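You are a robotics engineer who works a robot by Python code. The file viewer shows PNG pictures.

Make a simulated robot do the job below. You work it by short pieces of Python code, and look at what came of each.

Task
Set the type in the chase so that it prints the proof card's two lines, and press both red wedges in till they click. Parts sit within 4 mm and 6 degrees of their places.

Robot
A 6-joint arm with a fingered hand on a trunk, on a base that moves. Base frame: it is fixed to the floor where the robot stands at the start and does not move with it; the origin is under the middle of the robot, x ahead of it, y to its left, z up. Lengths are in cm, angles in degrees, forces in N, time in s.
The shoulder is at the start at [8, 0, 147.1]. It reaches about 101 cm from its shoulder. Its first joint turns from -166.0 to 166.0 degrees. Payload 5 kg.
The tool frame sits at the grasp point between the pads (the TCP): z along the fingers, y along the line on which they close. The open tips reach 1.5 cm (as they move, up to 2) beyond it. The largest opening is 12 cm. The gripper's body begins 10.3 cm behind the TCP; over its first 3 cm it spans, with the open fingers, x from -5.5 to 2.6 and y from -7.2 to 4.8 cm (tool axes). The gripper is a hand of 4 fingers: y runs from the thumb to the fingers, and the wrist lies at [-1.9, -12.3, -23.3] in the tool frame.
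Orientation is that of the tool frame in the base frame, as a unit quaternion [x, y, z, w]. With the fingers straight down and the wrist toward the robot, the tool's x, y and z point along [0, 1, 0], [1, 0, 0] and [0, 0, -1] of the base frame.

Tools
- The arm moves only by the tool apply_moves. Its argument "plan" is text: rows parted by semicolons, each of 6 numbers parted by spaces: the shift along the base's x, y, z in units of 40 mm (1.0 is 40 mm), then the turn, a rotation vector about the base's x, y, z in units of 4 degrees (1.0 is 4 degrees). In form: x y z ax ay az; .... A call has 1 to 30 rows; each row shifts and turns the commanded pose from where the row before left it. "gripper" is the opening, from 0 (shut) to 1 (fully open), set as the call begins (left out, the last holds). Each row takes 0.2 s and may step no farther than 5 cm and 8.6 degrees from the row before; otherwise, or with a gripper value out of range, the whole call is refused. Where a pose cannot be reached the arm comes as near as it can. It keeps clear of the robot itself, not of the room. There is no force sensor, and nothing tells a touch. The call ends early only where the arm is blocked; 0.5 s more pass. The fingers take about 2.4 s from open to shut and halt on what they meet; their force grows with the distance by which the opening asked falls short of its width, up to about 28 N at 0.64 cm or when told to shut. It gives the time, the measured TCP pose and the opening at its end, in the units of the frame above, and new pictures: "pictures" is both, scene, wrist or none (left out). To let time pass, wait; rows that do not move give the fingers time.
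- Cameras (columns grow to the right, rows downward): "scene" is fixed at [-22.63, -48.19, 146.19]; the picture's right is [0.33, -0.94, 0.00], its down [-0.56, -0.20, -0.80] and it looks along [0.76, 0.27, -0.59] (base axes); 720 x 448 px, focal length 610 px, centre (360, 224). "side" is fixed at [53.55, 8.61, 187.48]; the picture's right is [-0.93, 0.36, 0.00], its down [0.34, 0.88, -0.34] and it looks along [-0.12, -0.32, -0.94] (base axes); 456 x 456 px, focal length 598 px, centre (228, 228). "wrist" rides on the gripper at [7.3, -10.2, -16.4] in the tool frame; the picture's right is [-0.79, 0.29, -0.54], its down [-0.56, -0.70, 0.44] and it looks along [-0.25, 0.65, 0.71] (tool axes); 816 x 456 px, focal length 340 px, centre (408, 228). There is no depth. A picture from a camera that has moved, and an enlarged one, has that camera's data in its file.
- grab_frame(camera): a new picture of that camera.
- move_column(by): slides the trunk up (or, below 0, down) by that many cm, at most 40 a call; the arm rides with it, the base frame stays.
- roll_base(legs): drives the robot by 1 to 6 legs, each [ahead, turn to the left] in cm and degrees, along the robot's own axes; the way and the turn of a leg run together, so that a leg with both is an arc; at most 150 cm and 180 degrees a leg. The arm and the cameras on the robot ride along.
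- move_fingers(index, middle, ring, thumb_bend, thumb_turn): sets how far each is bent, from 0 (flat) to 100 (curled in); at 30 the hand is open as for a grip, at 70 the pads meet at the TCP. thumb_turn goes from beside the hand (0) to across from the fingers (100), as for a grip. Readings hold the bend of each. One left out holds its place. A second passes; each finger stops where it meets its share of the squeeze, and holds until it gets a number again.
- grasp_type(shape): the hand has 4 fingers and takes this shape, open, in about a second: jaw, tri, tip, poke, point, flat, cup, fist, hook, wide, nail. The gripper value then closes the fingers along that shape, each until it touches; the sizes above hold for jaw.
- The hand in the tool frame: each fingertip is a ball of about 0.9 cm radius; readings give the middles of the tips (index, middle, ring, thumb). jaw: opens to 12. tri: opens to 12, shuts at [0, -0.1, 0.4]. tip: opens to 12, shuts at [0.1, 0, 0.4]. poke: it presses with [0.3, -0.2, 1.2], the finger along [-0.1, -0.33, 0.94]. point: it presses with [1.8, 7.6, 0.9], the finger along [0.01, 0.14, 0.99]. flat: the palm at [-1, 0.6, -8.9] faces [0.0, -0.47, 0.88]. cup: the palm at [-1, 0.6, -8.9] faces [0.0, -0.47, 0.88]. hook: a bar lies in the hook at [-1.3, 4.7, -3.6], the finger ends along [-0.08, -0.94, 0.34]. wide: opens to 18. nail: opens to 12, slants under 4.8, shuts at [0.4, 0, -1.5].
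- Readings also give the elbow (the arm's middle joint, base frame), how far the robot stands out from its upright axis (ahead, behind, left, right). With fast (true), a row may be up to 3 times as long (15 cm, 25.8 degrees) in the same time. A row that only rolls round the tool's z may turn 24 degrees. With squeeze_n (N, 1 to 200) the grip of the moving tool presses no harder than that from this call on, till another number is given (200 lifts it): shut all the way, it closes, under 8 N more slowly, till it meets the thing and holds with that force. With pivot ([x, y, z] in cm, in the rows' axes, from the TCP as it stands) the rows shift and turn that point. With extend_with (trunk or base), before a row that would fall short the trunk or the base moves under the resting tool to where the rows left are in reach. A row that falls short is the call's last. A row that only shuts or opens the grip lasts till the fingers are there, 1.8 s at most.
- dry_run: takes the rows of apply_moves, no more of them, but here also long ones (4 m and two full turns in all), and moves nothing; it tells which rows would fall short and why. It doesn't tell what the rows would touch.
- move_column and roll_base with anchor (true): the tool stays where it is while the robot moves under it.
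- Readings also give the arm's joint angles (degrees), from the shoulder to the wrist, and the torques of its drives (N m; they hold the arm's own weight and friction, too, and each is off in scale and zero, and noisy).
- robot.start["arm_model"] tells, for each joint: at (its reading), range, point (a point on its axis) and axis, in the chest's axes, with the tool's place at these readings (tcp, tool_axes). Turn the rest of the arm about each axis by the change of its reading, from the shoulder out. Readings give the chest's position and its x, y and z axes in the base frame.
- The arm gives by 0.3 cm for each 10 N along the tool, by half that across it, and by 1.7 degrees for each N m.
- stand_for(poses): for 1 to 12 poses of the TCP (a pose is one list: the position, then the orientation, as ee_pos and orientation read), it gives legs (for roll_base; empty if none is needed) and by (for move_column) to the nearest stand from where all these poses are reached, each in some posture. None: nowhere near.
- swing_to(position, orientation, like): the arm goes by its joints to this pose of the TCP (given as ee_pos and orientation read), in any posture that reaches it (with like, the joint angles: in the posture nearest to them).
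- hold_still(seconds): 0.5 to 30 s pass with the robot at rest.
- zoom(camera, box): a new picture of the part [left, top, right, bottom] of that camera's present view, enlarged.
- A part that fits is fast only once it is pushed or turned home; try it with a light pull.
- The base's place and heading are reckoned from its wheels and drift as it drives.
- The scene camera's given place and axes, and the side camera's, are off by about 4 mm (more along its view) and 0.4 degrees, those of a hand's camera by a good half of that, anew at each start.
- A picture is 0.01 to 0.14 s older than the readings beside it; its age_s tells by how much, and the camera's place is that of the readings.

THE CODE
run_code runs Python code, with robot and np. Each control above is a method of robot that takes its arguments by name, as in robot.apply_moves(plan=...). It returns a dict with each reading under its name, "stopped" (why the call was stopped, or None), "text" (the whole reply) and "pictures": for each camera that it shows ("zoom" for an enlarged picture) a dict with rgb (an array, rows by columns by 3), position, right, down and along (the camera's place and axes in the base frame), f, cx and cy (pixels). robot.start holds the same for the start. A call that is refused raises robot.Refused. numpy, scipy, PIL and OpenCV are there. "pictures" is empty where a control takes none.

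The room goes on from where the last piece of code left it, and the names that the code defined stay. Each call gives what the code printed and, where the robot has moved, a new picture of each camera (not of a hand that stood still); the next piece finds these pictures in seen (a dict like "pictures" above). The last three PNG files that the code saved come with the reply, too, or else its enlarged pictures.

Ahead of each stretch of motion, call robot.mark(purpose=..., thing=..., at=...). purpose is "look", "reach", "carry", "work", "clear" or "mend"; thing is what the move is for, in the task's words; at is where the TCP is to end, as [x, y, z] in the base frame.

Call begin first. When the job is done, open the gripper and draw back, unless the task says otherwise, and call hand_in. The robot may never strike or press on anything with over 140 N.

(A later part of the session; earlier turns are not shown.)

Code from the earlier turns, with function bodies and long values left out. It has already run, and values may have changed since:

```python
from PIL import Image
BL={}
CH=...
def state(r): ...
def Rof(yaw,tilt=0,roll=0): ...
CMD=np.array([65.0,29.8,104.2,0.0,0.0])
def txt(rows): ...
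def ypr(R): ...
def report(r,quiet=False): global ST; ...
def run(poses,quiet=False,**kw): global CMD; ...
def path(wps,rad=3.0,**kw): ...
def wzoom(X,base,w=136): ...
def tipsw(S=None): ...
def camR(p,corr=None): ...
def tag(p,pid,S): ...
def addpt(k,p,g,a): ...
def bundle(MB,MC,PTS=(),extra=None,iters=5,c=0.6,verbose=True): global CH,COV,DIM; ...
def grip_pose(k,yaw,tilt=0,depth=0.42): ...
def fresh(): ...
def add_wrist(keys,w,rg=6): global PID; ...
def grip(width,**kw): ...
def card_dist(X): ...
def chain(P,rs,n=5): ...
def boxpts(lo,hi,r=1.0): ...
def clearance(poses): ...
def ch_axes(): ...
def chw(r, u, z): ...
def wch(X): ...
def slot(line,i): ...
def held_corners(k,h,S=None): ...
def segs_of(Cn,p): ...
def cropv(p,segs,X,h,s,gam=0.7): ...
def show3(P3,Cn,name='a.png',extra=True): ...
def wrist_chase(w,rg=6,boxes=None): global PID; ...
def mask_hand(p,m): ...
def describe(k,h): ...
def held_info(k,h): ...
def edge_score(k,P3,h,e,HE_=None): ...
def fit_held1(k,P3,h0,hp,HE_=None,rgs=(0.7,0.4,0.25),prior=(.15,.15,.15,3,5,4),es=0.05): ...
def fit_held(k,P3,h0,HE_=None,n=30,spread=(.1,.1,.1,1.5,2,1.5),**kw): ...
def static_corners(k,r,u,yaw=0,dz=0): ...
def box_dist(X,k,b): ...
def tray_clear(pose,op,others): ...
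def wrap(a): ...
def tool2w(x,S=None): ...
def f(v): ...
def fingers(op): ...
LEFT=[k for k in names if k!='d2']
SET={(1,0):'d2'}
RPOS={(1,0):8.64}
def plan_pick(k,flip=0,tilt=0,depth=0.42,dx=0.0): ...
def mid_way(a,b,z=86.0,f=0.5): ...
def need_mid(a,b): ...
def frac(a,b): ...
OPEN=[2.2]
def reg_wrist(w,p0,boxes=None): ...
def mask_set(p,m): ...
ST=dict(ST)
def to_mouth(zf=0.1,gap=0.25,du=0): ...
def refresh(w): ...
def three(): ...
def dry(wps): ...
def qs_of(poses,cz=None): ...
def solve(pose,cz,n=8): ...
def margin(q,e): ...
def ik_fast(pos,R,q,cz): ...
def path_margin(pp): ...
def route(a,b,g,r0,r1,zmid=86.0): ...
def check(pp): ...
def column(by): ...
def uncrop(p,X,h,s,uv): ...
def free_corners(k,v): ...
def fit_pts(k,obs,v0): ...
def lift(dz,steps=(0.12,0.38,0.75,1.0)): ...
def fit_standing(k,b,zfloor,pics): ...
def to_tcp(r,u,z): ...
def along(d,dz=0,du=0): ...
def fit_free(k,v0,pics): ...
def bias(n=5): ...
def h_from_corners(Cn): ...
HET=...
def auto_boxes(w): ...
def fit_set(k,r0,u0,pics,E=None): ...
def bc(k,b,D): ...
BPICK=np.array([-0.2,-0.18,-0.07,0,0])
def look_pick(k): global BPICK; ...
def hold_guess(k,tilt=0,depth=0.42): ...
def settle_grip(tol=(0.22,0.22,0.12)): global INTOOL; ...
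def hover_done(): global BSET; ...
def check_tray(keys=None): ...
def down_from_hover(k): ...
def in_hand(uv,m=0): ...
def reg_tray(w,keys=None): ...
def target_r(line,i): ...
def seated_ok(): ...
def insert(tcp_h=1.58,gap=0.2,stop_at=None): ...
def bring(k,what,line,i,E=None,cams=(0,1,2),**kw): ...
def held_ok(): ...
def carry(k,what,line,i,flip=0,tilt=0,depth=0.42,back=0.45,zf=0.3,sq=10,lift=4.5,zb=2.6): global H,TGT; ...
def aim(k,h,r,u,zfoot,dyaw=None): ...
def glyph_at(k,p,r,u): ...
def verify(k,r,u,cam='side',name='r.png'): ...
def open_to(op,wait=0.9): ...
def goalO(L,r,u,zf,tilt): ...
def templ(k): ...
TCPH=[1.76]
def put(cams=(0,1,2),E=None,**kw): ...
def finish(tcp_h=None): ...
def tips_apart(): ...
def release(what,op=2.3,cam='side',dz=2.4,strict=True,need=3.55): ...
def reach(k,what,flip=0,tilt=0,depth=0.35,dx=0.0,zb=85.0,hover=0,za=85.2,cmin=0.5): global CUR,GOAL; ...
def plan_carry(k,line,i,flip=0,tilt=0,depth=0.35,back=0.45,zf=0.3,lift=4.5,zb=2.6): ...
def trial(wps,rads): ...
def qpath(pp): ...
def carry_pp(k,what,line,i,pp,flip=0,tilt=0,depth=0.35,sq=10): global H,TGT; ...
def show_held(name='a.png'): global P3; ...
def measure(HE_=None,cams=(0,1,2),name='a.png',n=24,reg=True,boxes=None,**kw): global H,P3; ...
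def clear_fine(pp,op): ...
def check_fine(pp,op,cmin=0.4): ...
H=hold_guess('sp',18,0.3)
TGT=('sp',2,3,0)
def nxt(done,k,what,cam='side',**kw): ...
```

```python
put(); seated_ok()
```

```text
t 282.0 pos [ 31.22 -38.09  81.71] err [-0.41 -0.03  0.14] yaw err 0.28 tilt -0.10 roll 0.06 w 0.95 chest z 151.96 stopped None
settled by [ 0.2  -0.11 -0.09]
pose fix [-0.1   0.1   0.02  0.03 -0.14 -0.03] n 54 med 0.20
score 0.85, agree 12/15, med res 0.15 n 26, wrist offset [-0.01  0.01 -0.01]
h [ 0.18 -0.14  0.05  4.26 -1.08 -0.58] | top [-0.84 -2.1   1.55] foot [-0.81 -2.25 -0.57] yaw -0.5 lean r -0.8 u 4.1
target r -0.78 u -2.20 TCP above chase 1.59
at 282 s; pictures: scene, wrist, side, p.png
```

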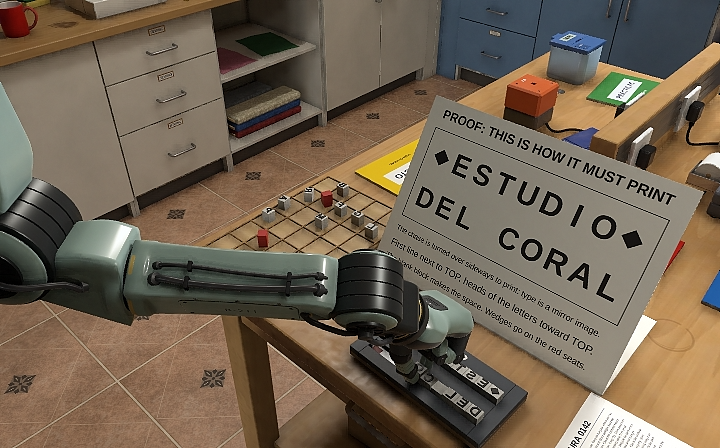

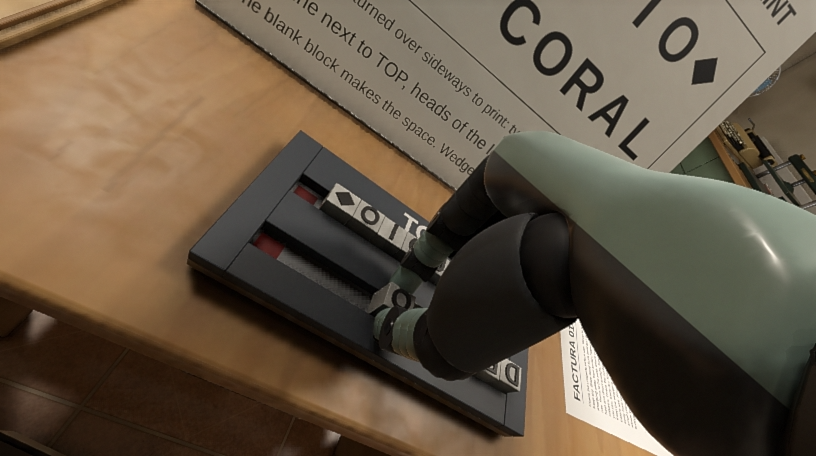

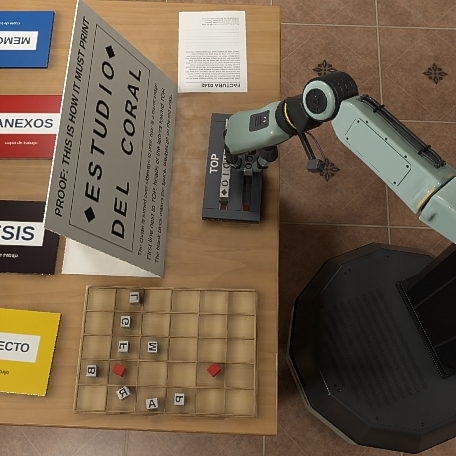

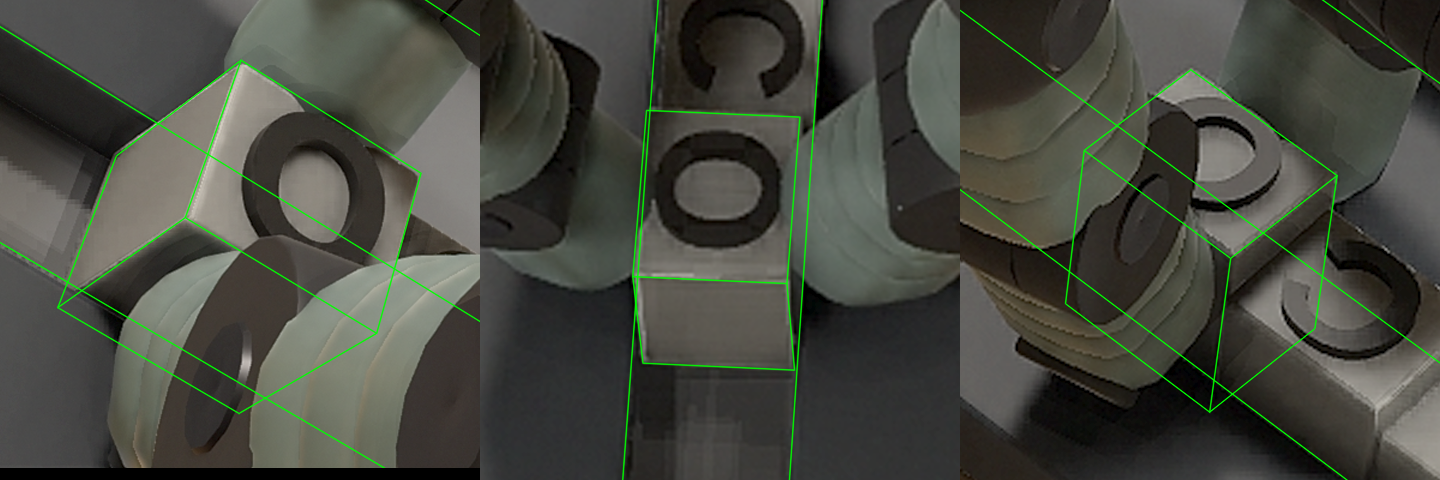

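```python
def release(what,op=2.3,cam='side',dz=2.4,strict=True,need=3.55):
    k,line,i,flip=TGT; t,b,yaw=held_info(k,H); u=slot(line,i)[1]
    assert b[2]<-0.15,'not in the channel'
    robot.mark(purpose='clear',thing=what,at=list(CMD[:3]+[0,0,dz]))
    rise=1.75-(ST['pos'][2]-CH[3])
    if rise>0.08 and b[2]+rise<-0.3:
        run([CMD+[0,0,rise,0,0]]*3,gripper=op/12); OPEN[0]=op; report(robot.hold_still(seconds=0.5)); print('tips apart %.2f'%tips_apart()); dz-=rise
    else: open_to(op,0.5)
    ok,r1,im1=verify(k,(t[0]+b[0])/2,u,cam); Image.fromarray(im1).save('r.png')
    if strict and not ok: raise RuntimeError('not seated after opening')
    if tips_apart()<need:
        run([CMD+[0,0,0.2,0,0]]*3); print('tips apart %.2f'%tips_apart()); dz-=0.2
        if tips_apart()<need: raise RuntimeError('tips still on the sort')
    lift(dz)
    ok,r1,im2=verify(k,r1,u,cam); Image.fromarray(np.hstack([im1,im2])).save('r.png')
    SET[(line,i)]=k; RPOS[(line,i)]=r1
    if strict and not ok: raise RuntimeError('not seated after lifting')
w=nxt('sort O','R','sort R')
```

```text
R open 1.95 dy -0.04 clear 0.15 [(0.16, 'w2'), (1.81, 'A')]
t 283.0 pos [ 31.24 -38.04  81.81] err [-0.39  0.02  0.09] yaw err 0.28 tilt -0.10 roll 0.06 w 2.23 chest z 151.95 stopped None
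t 283.5 pos [ 31.24 -38.04  81.81] err [-0.39  0.02  0.09] yaw err 0.28 tilt -0.10 roll 0.06 w 2.55 chest z 151.95 stopped None
tips apart 4.38
face of O2 match 0.92 at r -0.83 u -2.18
t 284.6 pos [ 31.02 -37.95  83.99] err [-0.61  0.11  0.02] yaw err 0.28 tilt -0.10 roll 0.06 w 2.55 chest z 151.95 stopped None
face of O2 match 0.93 at r -0.83 u -2.18
tray differs at []
R open 1.95 dy -0.04 clear 0.15 [(0.16, 'w2'), (1.81, 'A')]
via [[46.0, -20.0, 86.0, -64.0, 0.0]] joint margin 10
16 rows; card clearance 5.9; every row is in reach
t 288.3 pos [67.22 -5.82 83.01] err [-0.47  0.06  0.01] yaw err 0.31 tilt -0.01 roll -0.11 w 1.84 chest z 151.95 stopped None
hover fix [0. 0. 0. 0. 0. 0.] ['B'] to go [-0.03  0.05 -1.94]
t 289.5 pos [67.26 -5.98 81.13] err [-0.4  -0.15  0.07] yaw err 0.31 tilt -0.01 roll -0.11 w 1.84 chest z 151.95 stopped None
pose fix [0. 0. 0. 0. 0. 0.] ['B'] 
sort top in tool [ 0.14 -0.01  0.11] wanted [0.08 0.04 0.07] model shift [0.03 0.03 0.32] tips [[0.07, 1.9, 0.5], [0.03, -1.97, 0.38]]
strong edges 9
at 289 s; pictures: scene, wrist, side, r.png, a.png
```

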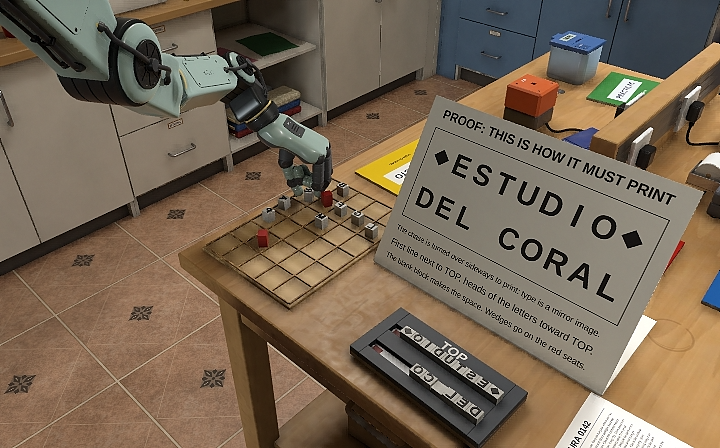

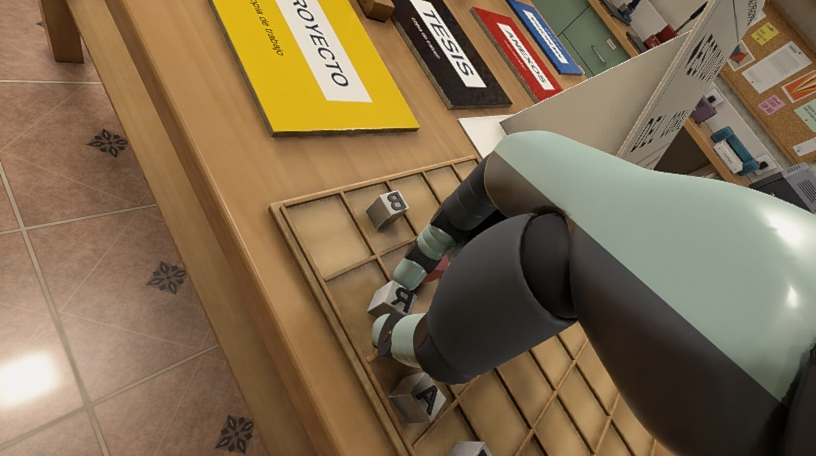

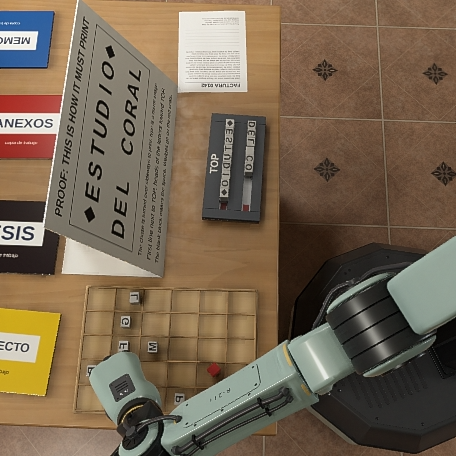

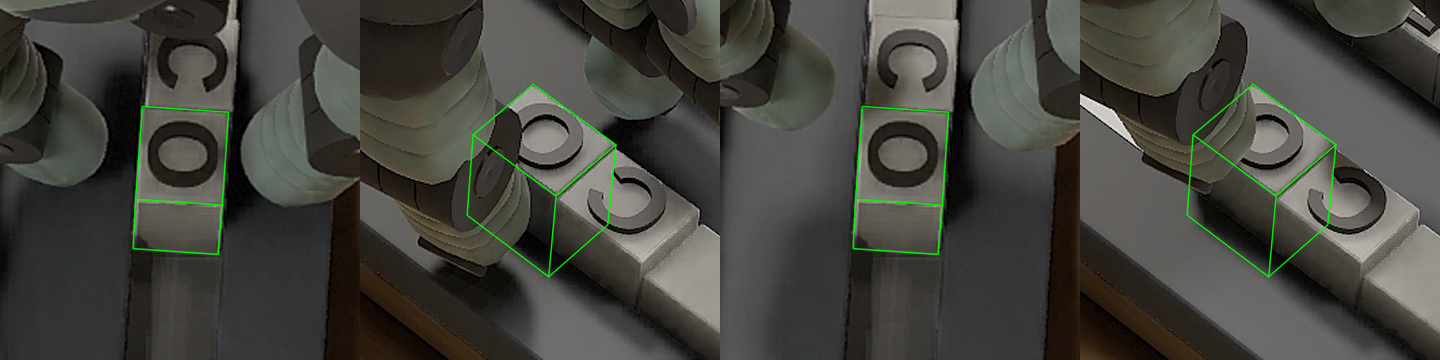

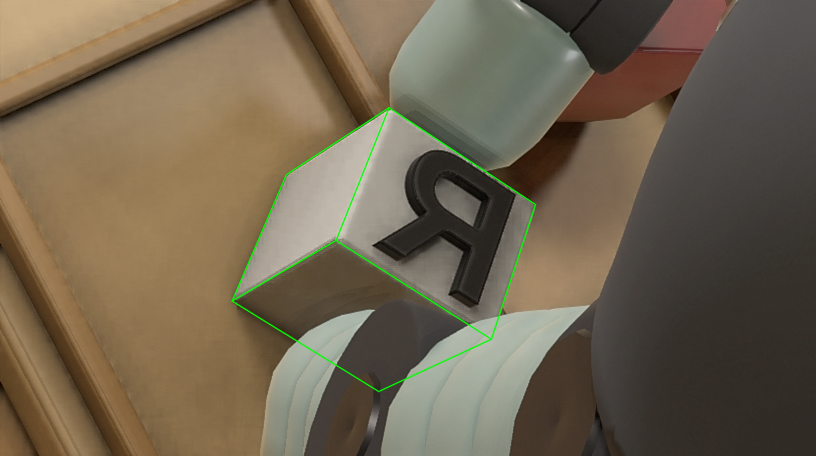

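```python
bring('R','sort R',2,6,depth=0.35,lift=4.8); check_tray()
```

```text
via [] joint margin 10
16 rows; card clearance 3.8; every row is in reach
t 290.8 pos [67.25 -5.97 81.11] err [-0.41 -0.14  0.05] yaw err 0.31 tilt -0.01 roll -0.11 w 1.17 chest z 151.95 stopped None
t 294.4 pos [ 32.04 -35.75  82.32] err [-0.45  0.04 -0.09] yaw err -0.23 tilt 0.32 roll 0.08 w 1.19 chest z 151.95 stopped None
settled by [ 0.04 -0.05  0.1 ]
pose fix [ 0.   -0.01  0.04 -0.02 -0.1   0.05] n 53 med 0.30
score 0.81, agree 15/24, med res 0.20 n 38, wrist offset [-0.01  0.01 -0.01]
h [ 0.18 -0.03  0.13  1.57 -0.38 -2.3 ] | top [-3.24 -2.3   2.29] foot [-3.24 -2.35  0.17] yaw 1.0 lean r -0.1 u 1.5
target r -2.69 u -2.20 TCP above chase 2.42
tray differs at []
at 294 s; pictures: scene, wrist, side, a.png
```

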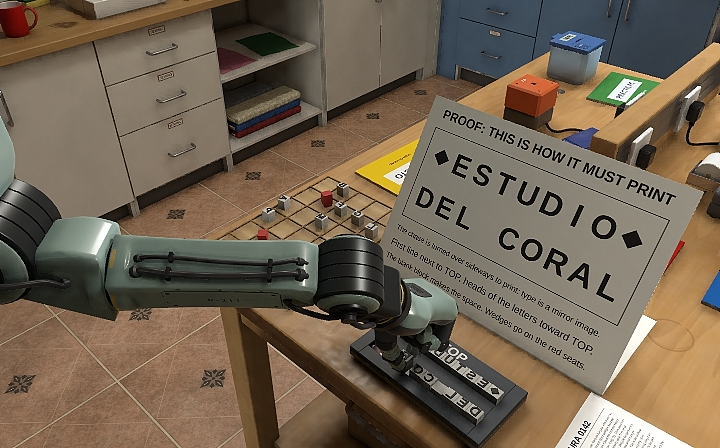

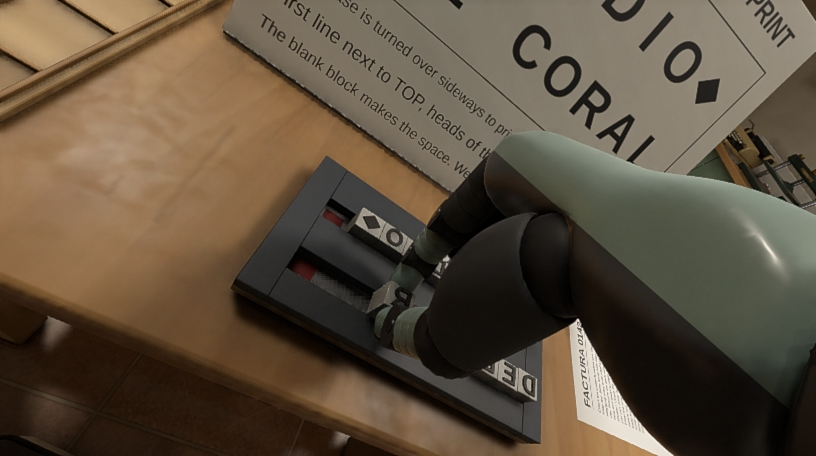

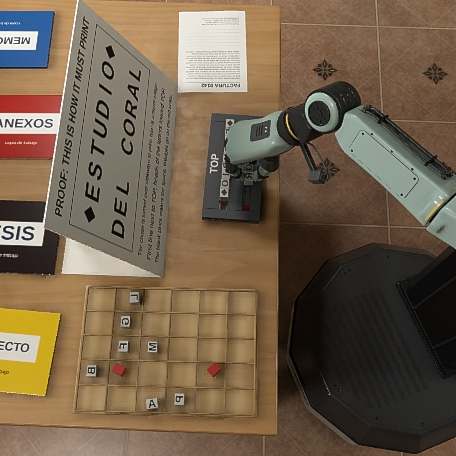

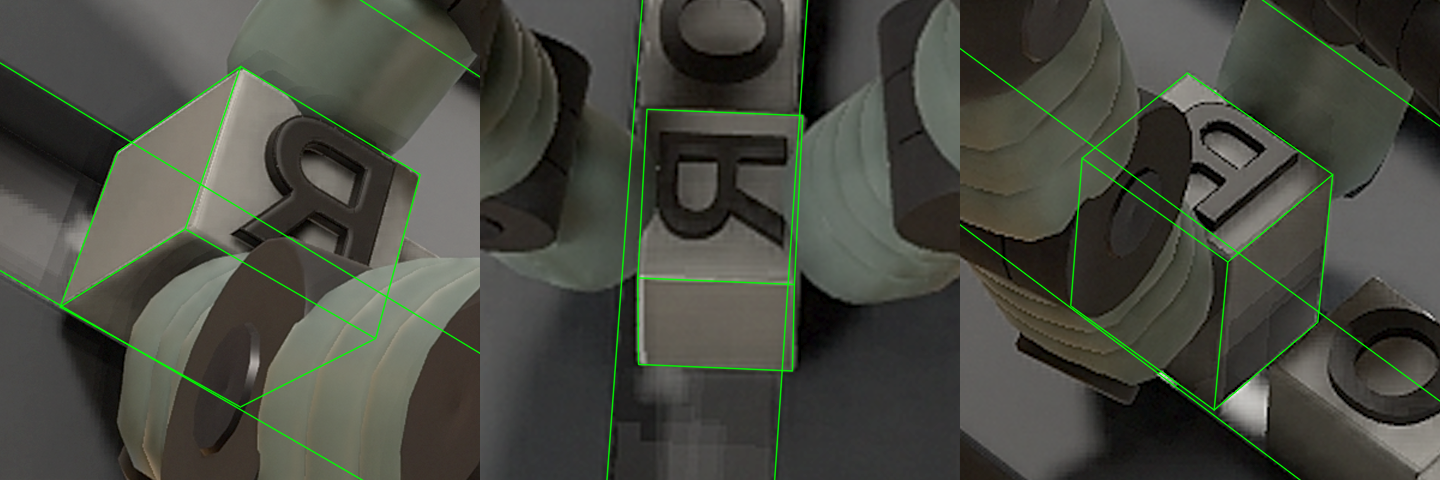

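```python
put(); seated_ok()
```

```text
t 295.8 pos [ 31.88 -36.51  81.78] err [-0.47 -0.12  0.07] yaw err 0.31 tilt 0.32 roll 0.08 w 1.2 chest z 151.95 stopped None
settled by [0.09 0.   0.14]
pose fix [ 0.01  0.1   0.03  0.03 -0.1  -0.01] n 52 med 0.17
score 0.80, agree 11/15, med res 0.23 n 26, wrist offset [-0.02 -0.02  0.01]
h [ 0.24 -0.01  0.19  1.94 -0.67 -1.27] | top [-2.72 -2.11  1.72] foot [-2.71 -2.18 -0.4 ] yaw -0.2 lean r -0.4 u 1.9
target r -2.69 u -2.20 TCP above chase 1.91
at 296 s; pictures: scene, wrist, side, p.png
```

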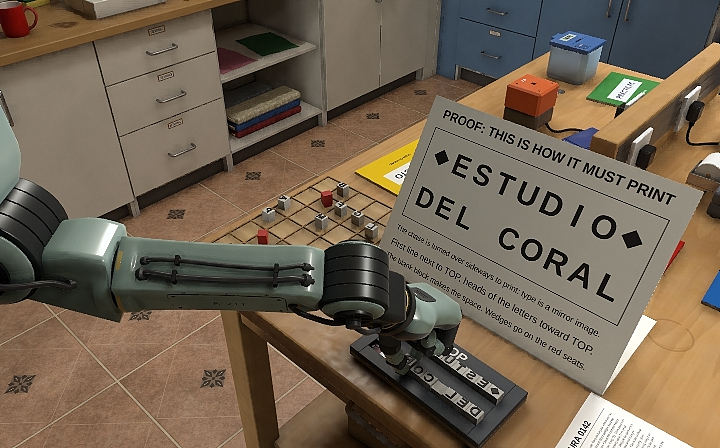

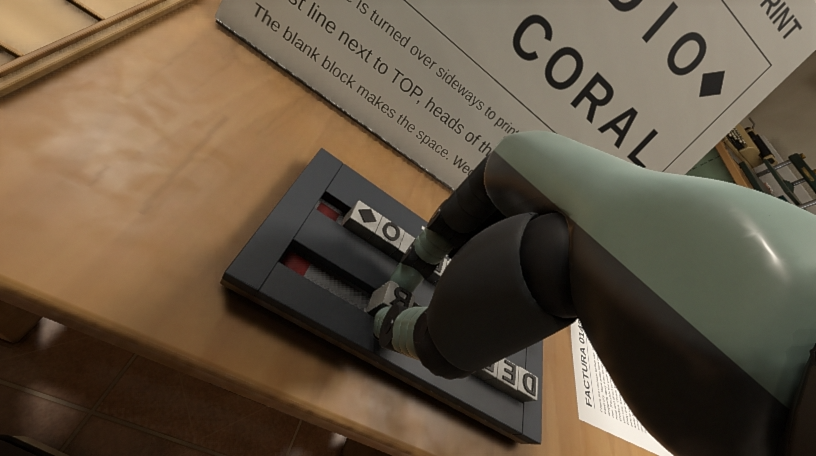

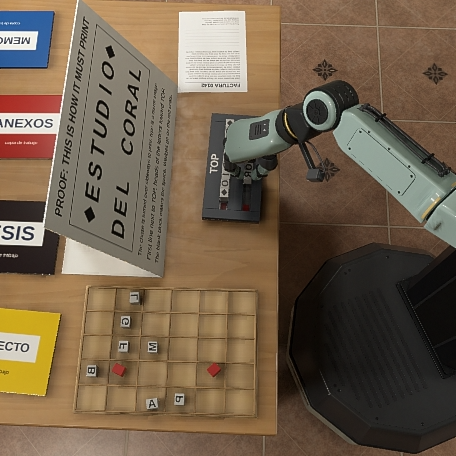

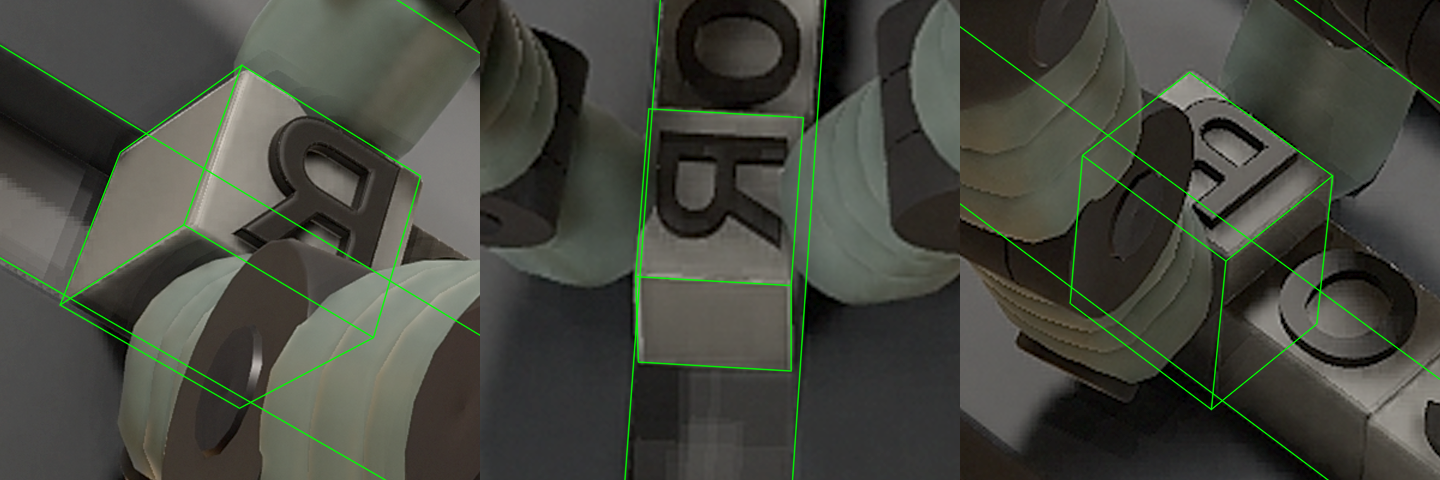

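```python
def finish(tcp_h=None):
    k,line,i,flip=TGT; t,b,yaw=held_info(k,H); rr=target_r(line,i); dz=ST['pos'][2]-CH[3]-TCPH[0]; m=(t[0]+b[0])/2
    if rr-m>0.12 or (dz>0.17 and b[2]>-0.33):
        g=CMD.copy(); g[:3]+=ch_axes()[0]*max(0,rr-m); g[2]-=max(0,min(dz,b[2]+0.88)) if dz>0.1 else 0; run([g])
w=nxt('sort R','A','sort A')
```

```text
A open 2.3 dy 0.00 clear 0.36 [(2.94, 'P'), (4.02, 'w2')]
t 297.3 pos [ 31.87 -36.46  81.76] err [-0.48 -0.07  0.05] yaw err 0.31 tilt 0.22 roll 0.14 w 2.24 chest z 151.95 stopped None
t 297.8 pos [ 31.87 -36.46  81.76] err [-0.48 -0.07  0.05] yaw err 0.31 tilt 0.22 roll 0.14 w 2.25 chest z 151.95 stopped None
tips apart 4.15
face of R match 0.91 at r -2.75 u -2.16
t 299.0 pos [ 31.96 -36.47  84.17] err [-0.39 -0.08  0.06] yaw err 0.47 tilt 0.00 roll 0.00 w 2.23 chest z 151.95 stopped None
face of R match 0.90 at r -2.75 u -2.16
tray differs at []
A open 2.3 dy 0.00 clear 0.36 [(2.94, 'P'), (4.02, 'w2')]
via [] joint margin 4
16 rows; card clearance 6.2; every row is in reach
t 302.7 pos [63.13 -2.45 81.03] err [-0.46 -0.06  0.03] yaw err 0.24 tilt 0.00 roll 0.00 w 2.23 chest z 151.95 stopped None
pose fix [-0.04  0.06 -0.04  0.02 -0.01 -0.  ] ['B', 'w2', 'F', 'G', 'L1'] 
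sort top in tool [ 0.15 -0.16  0.01] wanted [ 0.08 -0.    0.07] model shift [ 0.03 -0.02  0.34] tips [[0.08, 2.1, 0.5], [-0.02, -2.05, 0.3]]
strong edges 11
at 303 s; pictures: scene, wrist, side, r.png, a.png
```

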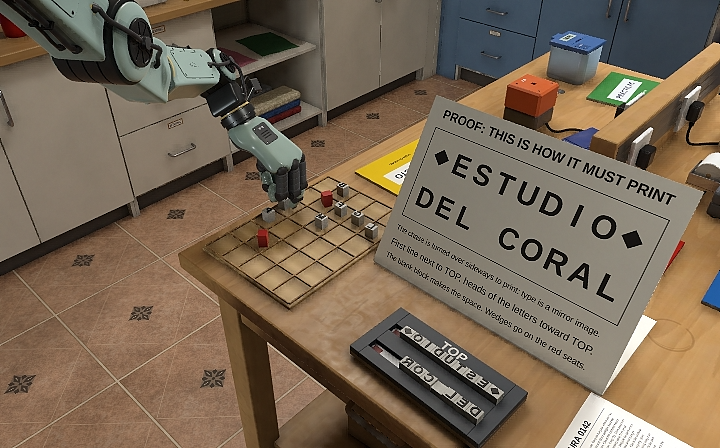

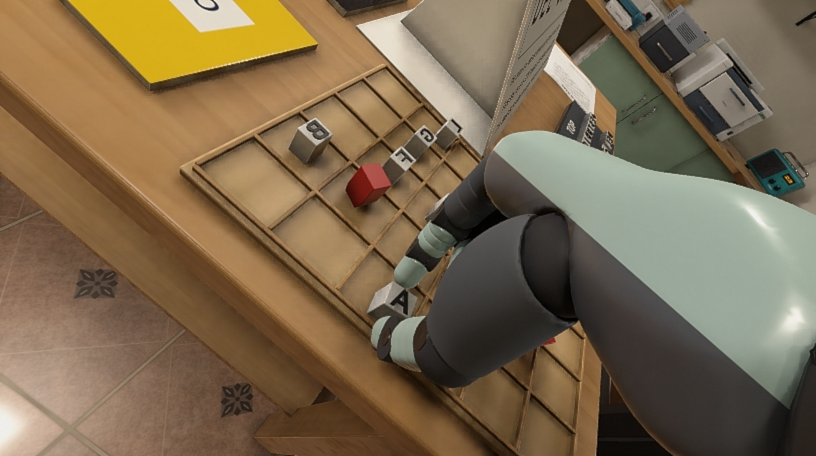

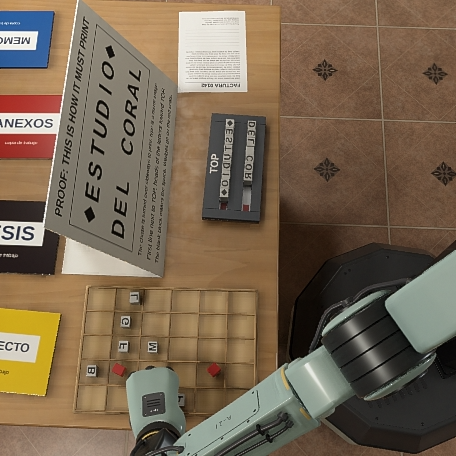

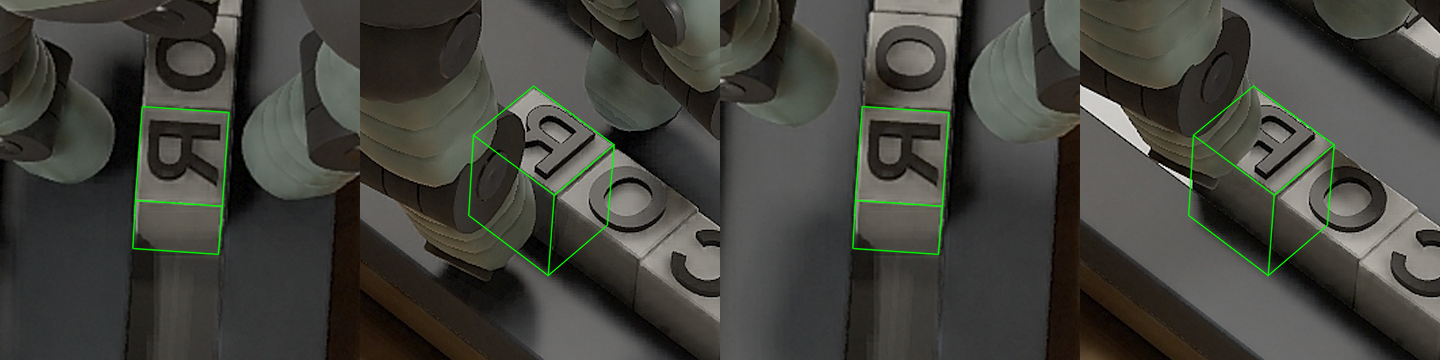

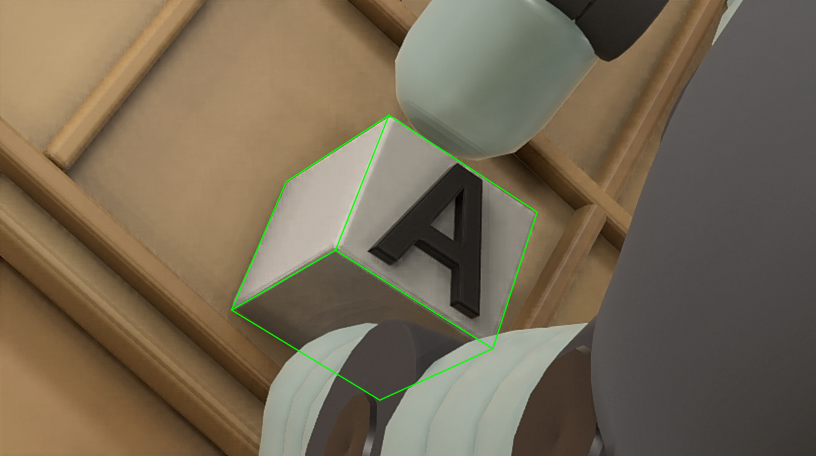

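```python
bring('A','sort A',2,7,depth=0.35,lift=4.8); check_tray()
```

```text
via [] joint margin 7
16 rows; card clearance 6.7; every row is in reach
t 304.0 pos [63.12 -2.46 81.02] err [-0.47 -0.07  0.02] yaw err 0.47 tilt -0.11 roll -0.01 w 1.23 chest z 151.95 stopped None
t 307.7 pos [ 33.17 -34.28  82.5 ] err [-0.22 -0.16  0.15] yaw err 0.09 tilt -0.28 roll -0.23 w 1.27 chest z 151.95 stopped None
settled by [ 0.09 -0.01  0.01]
pose fix [-0.1   0.02 -0.03 -0.03  0.01  0.02] n 36 med 0.11
score 0.80, agree 10/24, med res 0.17 n 38, wrist offset [ 0.01  0.01 -0.  ]
h [ 0.22 -0.18 -0.    0.64 -0.87 -0.41] | top [-5.13 -2.14  2.44] foot [-5.09 -2.16  0.32] yaw -0.7 lean r -1.1 u 0.3
target r -4.61 u -2.20 TCP above chase 2.44
tray differs at []
at 308 s; pictures: scene, wrist, side, a.png
```

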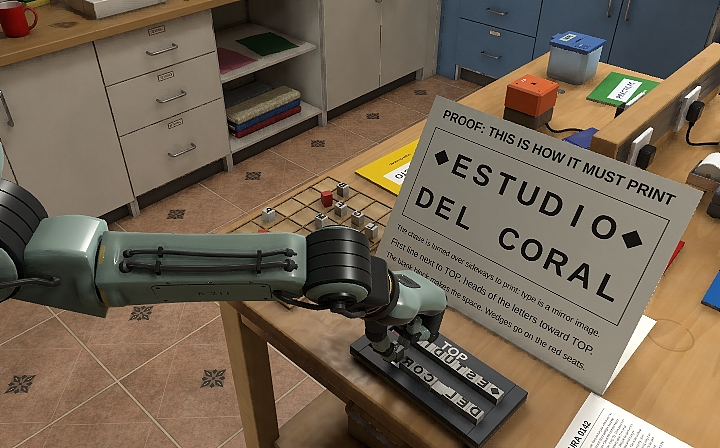

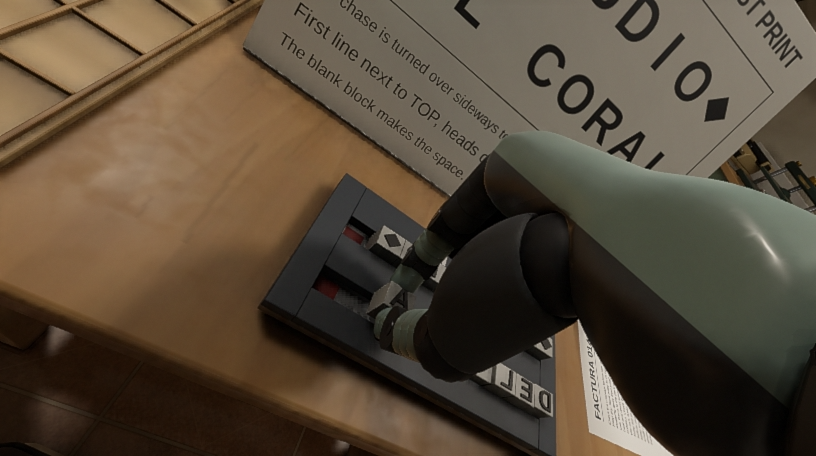

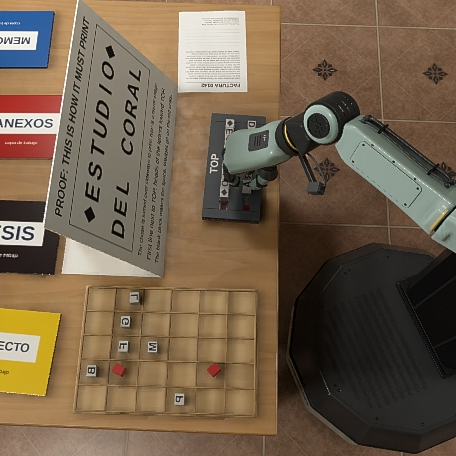

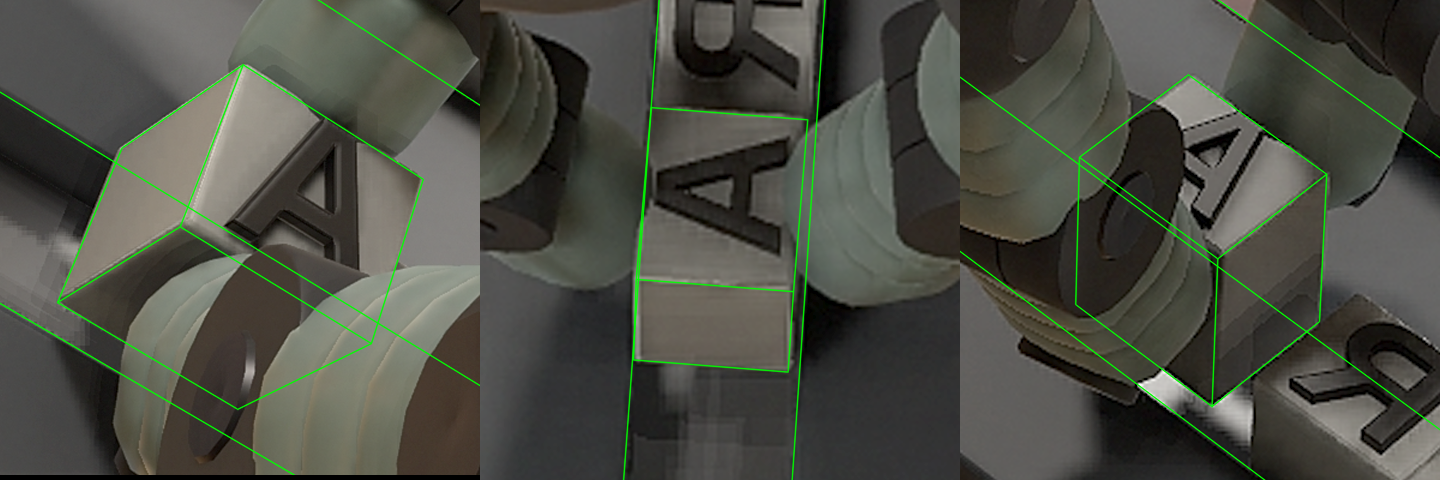

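```python
put(); seated_ok()
oth=[o for o in LEFT if o!='L1']
for tl in (-10,-14,-18,-22):
    g=grip_pose('L1',BL['L1'][2],tl,0.35); R_=Rof(*g[3:])
    pp=np.array([g,g+np.r_[-2*R_[:,2],0,0],g+np.r_[-4*R_[:,2],0,0]])
    r,u=slot(2,8); gs=np.r_[chw(r,u,1.7),CH[2],tl]
    print(tl,clearance(pp).round(1),clear_fine(pp,2.3).round(1),[tray_clear(p,2.3,oth)[0] for p in pp],round(margin(*solve(g,152))),[round(margin(*solve(gs+[0,0,dz,0,0],152))) for dz in (0,3)])
```

```text
t 309.2 pos [ 32.69 -34.68  81.68] err [-0.43 -0.11  0.05] yaw err 0.18 tilt 0.16 roll 0.04 w 1.27 chest z 151.95 stopped None
settled by [ 0.2  -0.12  0.11]
pose fix [-0.03  0.13 -0.07 -0.02  0.02  0.13] n 34 med 0.26
score 0.79, agree 7/15, med res 0.20 n 25, wrist offset [ 0.02 -0.01  0.01]
h [ 0.24 -0.2  -0.01 -0.75 -1.11 -0.36] | top [-4.67 -2.25  1.7 ] foot [-4.63 -2.23 -0.43] yaw -0.7 lean r -1.0 u -0.6
target r -4.61 u -2.20 TCP above chase 1.68
-10 [0.6 1.  1.5] [0.6 1.  1.5] [(2.18, 'G'), (2.37, 'G'), (3.39, 'G')] 26 [11, 10]
-14 [1.  1.6 2.2] [1.  1.6 2.2] [(2.11, 'G'), (2.24, 'G'), (3.18, 'G')] 26 [9, 8]
-18 [1.4 2.2 2.9] [1.4 2.2 2.9] [(2.02, 'G'), (2.1, 'G'), (2.97, 'G')] 26 [7, 6]
-22 [1.9 2.7 3.5] [1.9 2.7 3.5] [(1.93, 'G'), (1.97, 'G'), (2.75, 'G')] 25 [5, 4]
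at 309 s; pictures: scene, wrist, side, p.png
```

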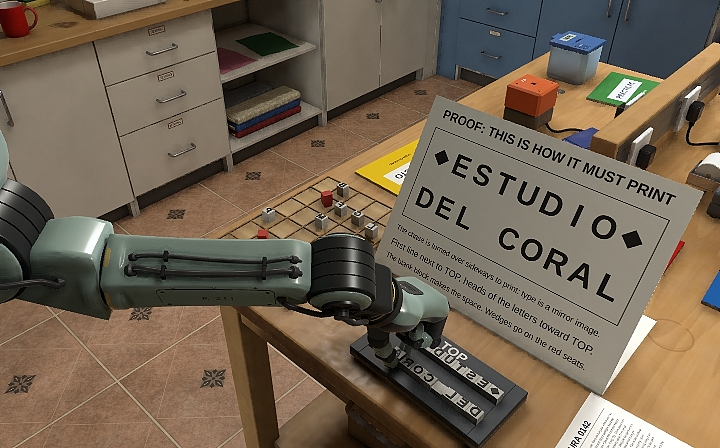

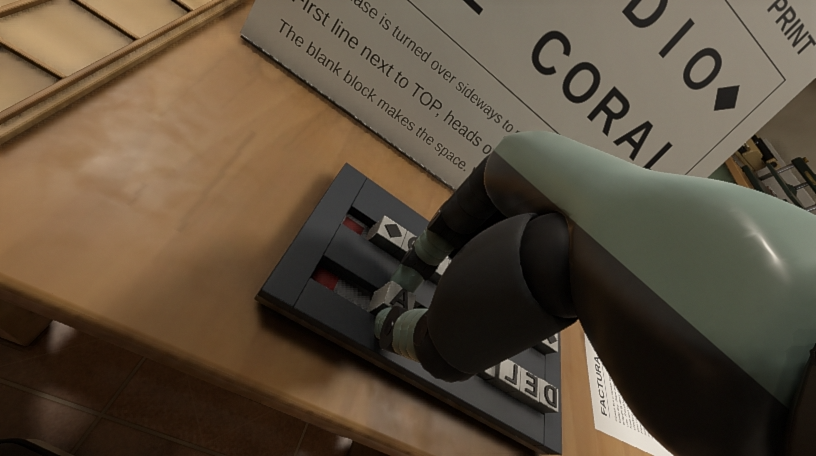

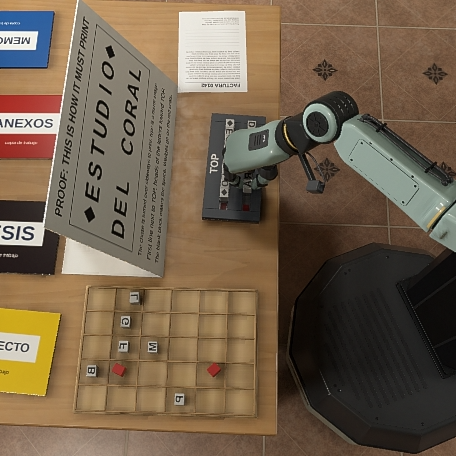

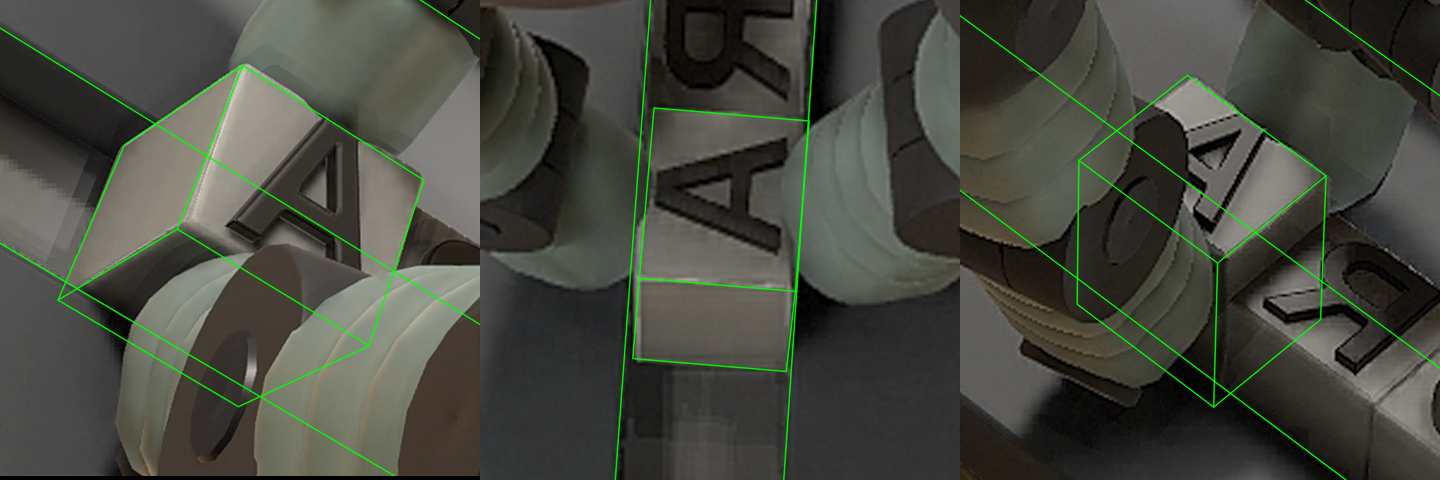

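```python
finish(); release('sort A',2.3); check_tray()
CUR='L1'; GOAL=grip_pose('L1',BL['L1'][2],-16,0.35); Rg=Rof(*GOAL[3:]); print(GOAL,Rg[:,2])
g=GOAL-BPICK; gh=g.copy(); gh[:3]-=2.6*Rg[:,2]
b=g.copy(); b[:3]+=[-1.5,2.8,4.8]
a=CMD+[0.6,0.8,1.0,0,0]
best=None
for via in ([48,-18],[50,-16],[52,-15],[46,-20]):
    pp=path([a,np.r_[via,86,-22,-10],b,gh,g],[1.5,8,2.0,0.8]); pp=np.vstack([pp[:-1],pp[-2]+(pp[-1]-pp[-2])*0.75,pp[-1]])
    c=clearance(pp); print(via,len(pp),c.round(1),path_margin(pp).min().round(0))
    if best is None and c[:-4].min()>2.4 and path_margin(pp).min()>4: best=pp
pp=best; check(pp)
robot.mark(purpose='reach',thing='sort L',at=list(GOAL[:3]))
run(pp)
w=look_pick('L1')
```

```text
t 310.7 pos [ 32.67 -34.68  81.67] err [-0.45 -0.11  0.04] yaw err 0.18 tilt 0.16 roll 0.04 w 2.19 chest z 151.95 stopped None
t 311.2 pos [ 32.67 -34.69  81.67] err [-0.45 -0.12  0.04] yaw err 0.18 tilt 0.16 roll 0.04 w 2.13 chest z 151.95 stopped None
tips apart 4.31
face of A match 0.93 at r -4.65 u -2.22
t 312.3 pos [ 32.76 -34.61  84.13] err [-0.36 -0.04  0.1 ] yaw err 0.18 tilt 0.06 roll 0.10 w 2.13 chest z 151.95 stopped None
face of A match 0.92 at r -4.65 u -2.22
tray differs at []
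[ 60.32316528 -21.20256985  81.08907642 -18.34941142 -16.        ] [-0.0867737  -0.26162239 -0.9612617 ]
[48, -18] 13 [12.2 11.9 11.   9.9  8.7  7.2  5.9  3.6  3.6  2.4  1.7  1.6  1.5] 10.0
[50, -16] 14 [12.2 11.9 11.1 10.   9.   7.9  7.   5.7  4.   3.5  2.3  1.7  1.6  1.5] 11.0
[52, -15] 14 [12.2 11.9 10.9  9.8  8.6  7.4  6.7  5.8  4.6  3.6  2.3  1.7  1.6  1.5] 12.0
[46, -20] 13 [12.2 11.9 11.1 10.   8.8  6.9  5.2  3.   3.5  2.4  1.7  1.6  1.5] 10.0
13 rows; card clearance 1.5; every row is in reach
t 315.3 pos [ 60.4  -21.28  81.09] err [-0.37 -0.2   0.06] yaw err 0.44 tilt -16.04 roll 0.02 w 2.13 chest z 151.95 stopped None
pose fix [-0.09 -0.06  0.02 -0.09 -0.04  0.04] ['M', 'w2', 'F', 'G', 'B'] 
sort top in tool [-0.09 -0.12  0.11] wanted [-0.02  0.    0.08] model shift [ 0.01 -0.01 -0.88] tips [[0.07, 2.11, 0.49], [-0.04, -2.2, 0.46]]
strong edges 7
at 315 s; pictures: scene, wrist, side, r.png, a.png
```

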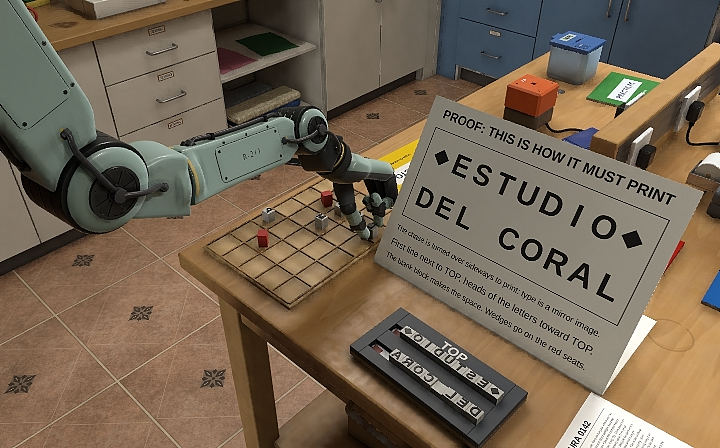

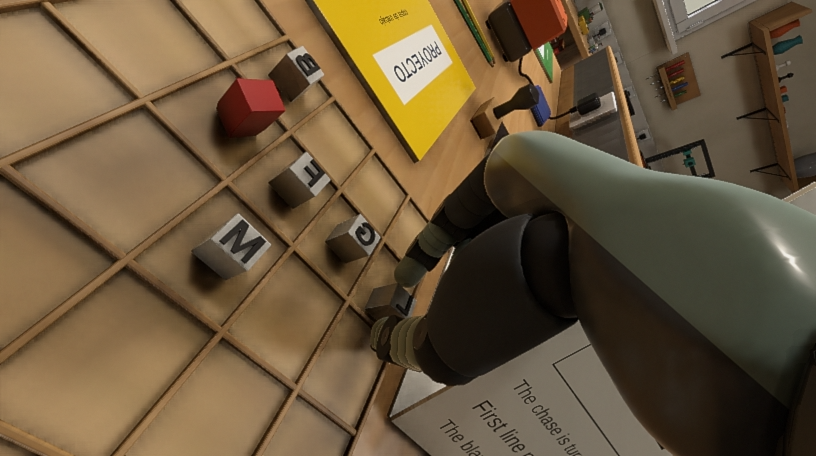

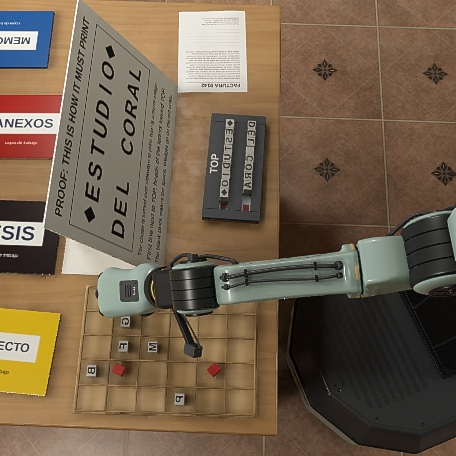

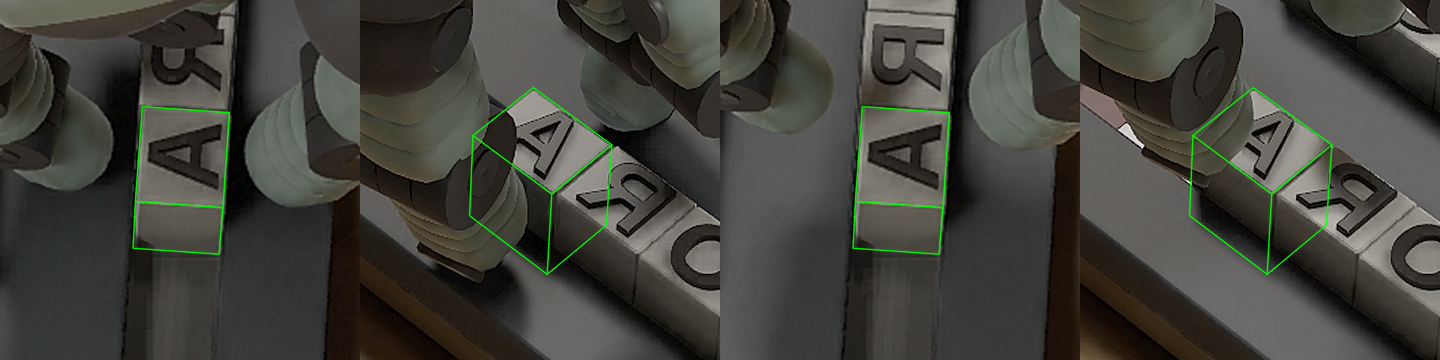

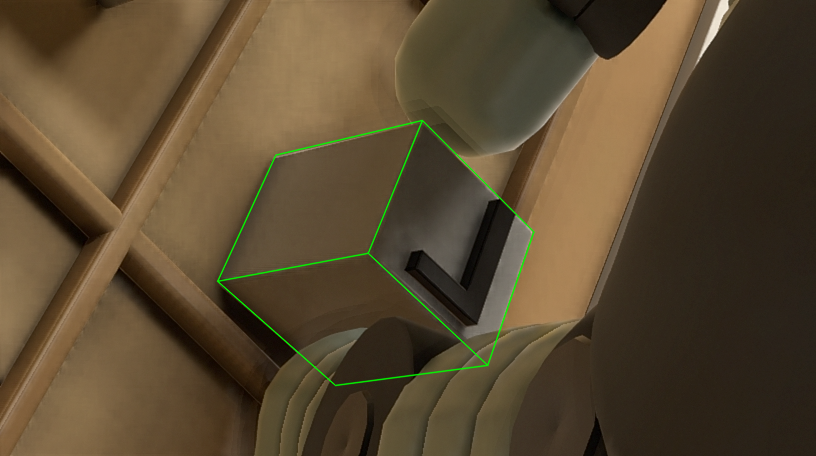

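```python
settle_grip()
a,b,g=plan_carry('L1',2,8,0,-16,0.35)
a=CMD.copy(); a[:3]+=-2.8*Rg[:,2]
a2=CMD.copy(); a2[:3]+=[-1.5,2.8,4.8]
best=None
for via in ([48,-18],[50,-16],[52,-15],[46,-20]):
    pp=path([a,a2,np.r_[via,86,-22,-16],b,g],[0.8,2.0,8,2.0]); pp=np.vstack([pp[:-1],pp[-2]+(pp[-1]-pp[-2])*0.75,pp[-1]])
    c=clearance(pp); print(via,len(pp),c.round(1),path_margin(pp).round(0))
    if best is None and c[2:].min()>2.4 and path_margin(pp).min()>2: best=pp
carry_pp('L1','sort L',2,8,best,0,-16,0.35)
measure(HET,(0,2)); hover_done()
```

```text
[48, -18] 13 [ 1.8  2.6  3.6  3.9  6.1  7.3  8.9 10.1 11.3 12.  11.4 11.1 11.1] [27. 29. 33. 32. 21. 13.  8.  6.  5.  6.  7.  7.  7.]
[50, -16] 13 [ 1.8  2.6  3.7  4.9  6.8  7.5  8.8 10.  11.3 12.  11.4 11.1 11.1] [27. 29. 33. 31. 20. 13.  8.  6.  5.  6.  7.  7.  7.]
[52, -15] 14 [ 1.8  2.5  3.8  5.   6.3  6.9  7.6  8.9 10.1 11.3 12.  11.3 11.1 11.1] [26. 29. 32. 34. 24. 17. 12.  8.  6.  5.  6.  7.  7.  7.]
[46, -20] 13 [ 1.8  2.6  3.5  3.3  5.3  7.   8.9 10.2 11.4 12.  11.4 11.1 11.1] [27. 29. 33. 33. 22. 14.  8.  6.  5.  6.  7.  7.  7.]
13 rows; card clearance 1.8; every row is in reach
t 316.6 pos [ 60.39 -21.24  81.07] err [-0.38 -0.16  0.04] yaw err 0.45 tilt -16.20 roll -0.00 w 1.16 chest z 151.95 stopped None
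t 319.7 pos [ 33.82 -32.22  82.4 ] err [-0.44 -0.08 -0.01] yaw err 0.47 tilt -16.00 roll 0.18 w 1.16 chest z 151.95 stopped None
settled by [ 0.05 -0.01  0.08]
pose fix [-0.02  0.03 -0.   -0.01 -0.02 -0.02] n 29 med 0.05
score 0.75, agree 7/24, med res 0.25 n 28, wrist offset [-0.02  0.01 -0.02]
h [-0.12 -0.    0.05  2.17 17.08 -2.27] | top [-6.94 -2.23  2.42] foot [-6.99 -2.33  0.3 ] yaw 1.0 lean r 1.3 u 2.6
target r -6.51 u -2.20 TCP above chase 2.43
at 320 s; pictures: scene, wrist, side, a.png
```

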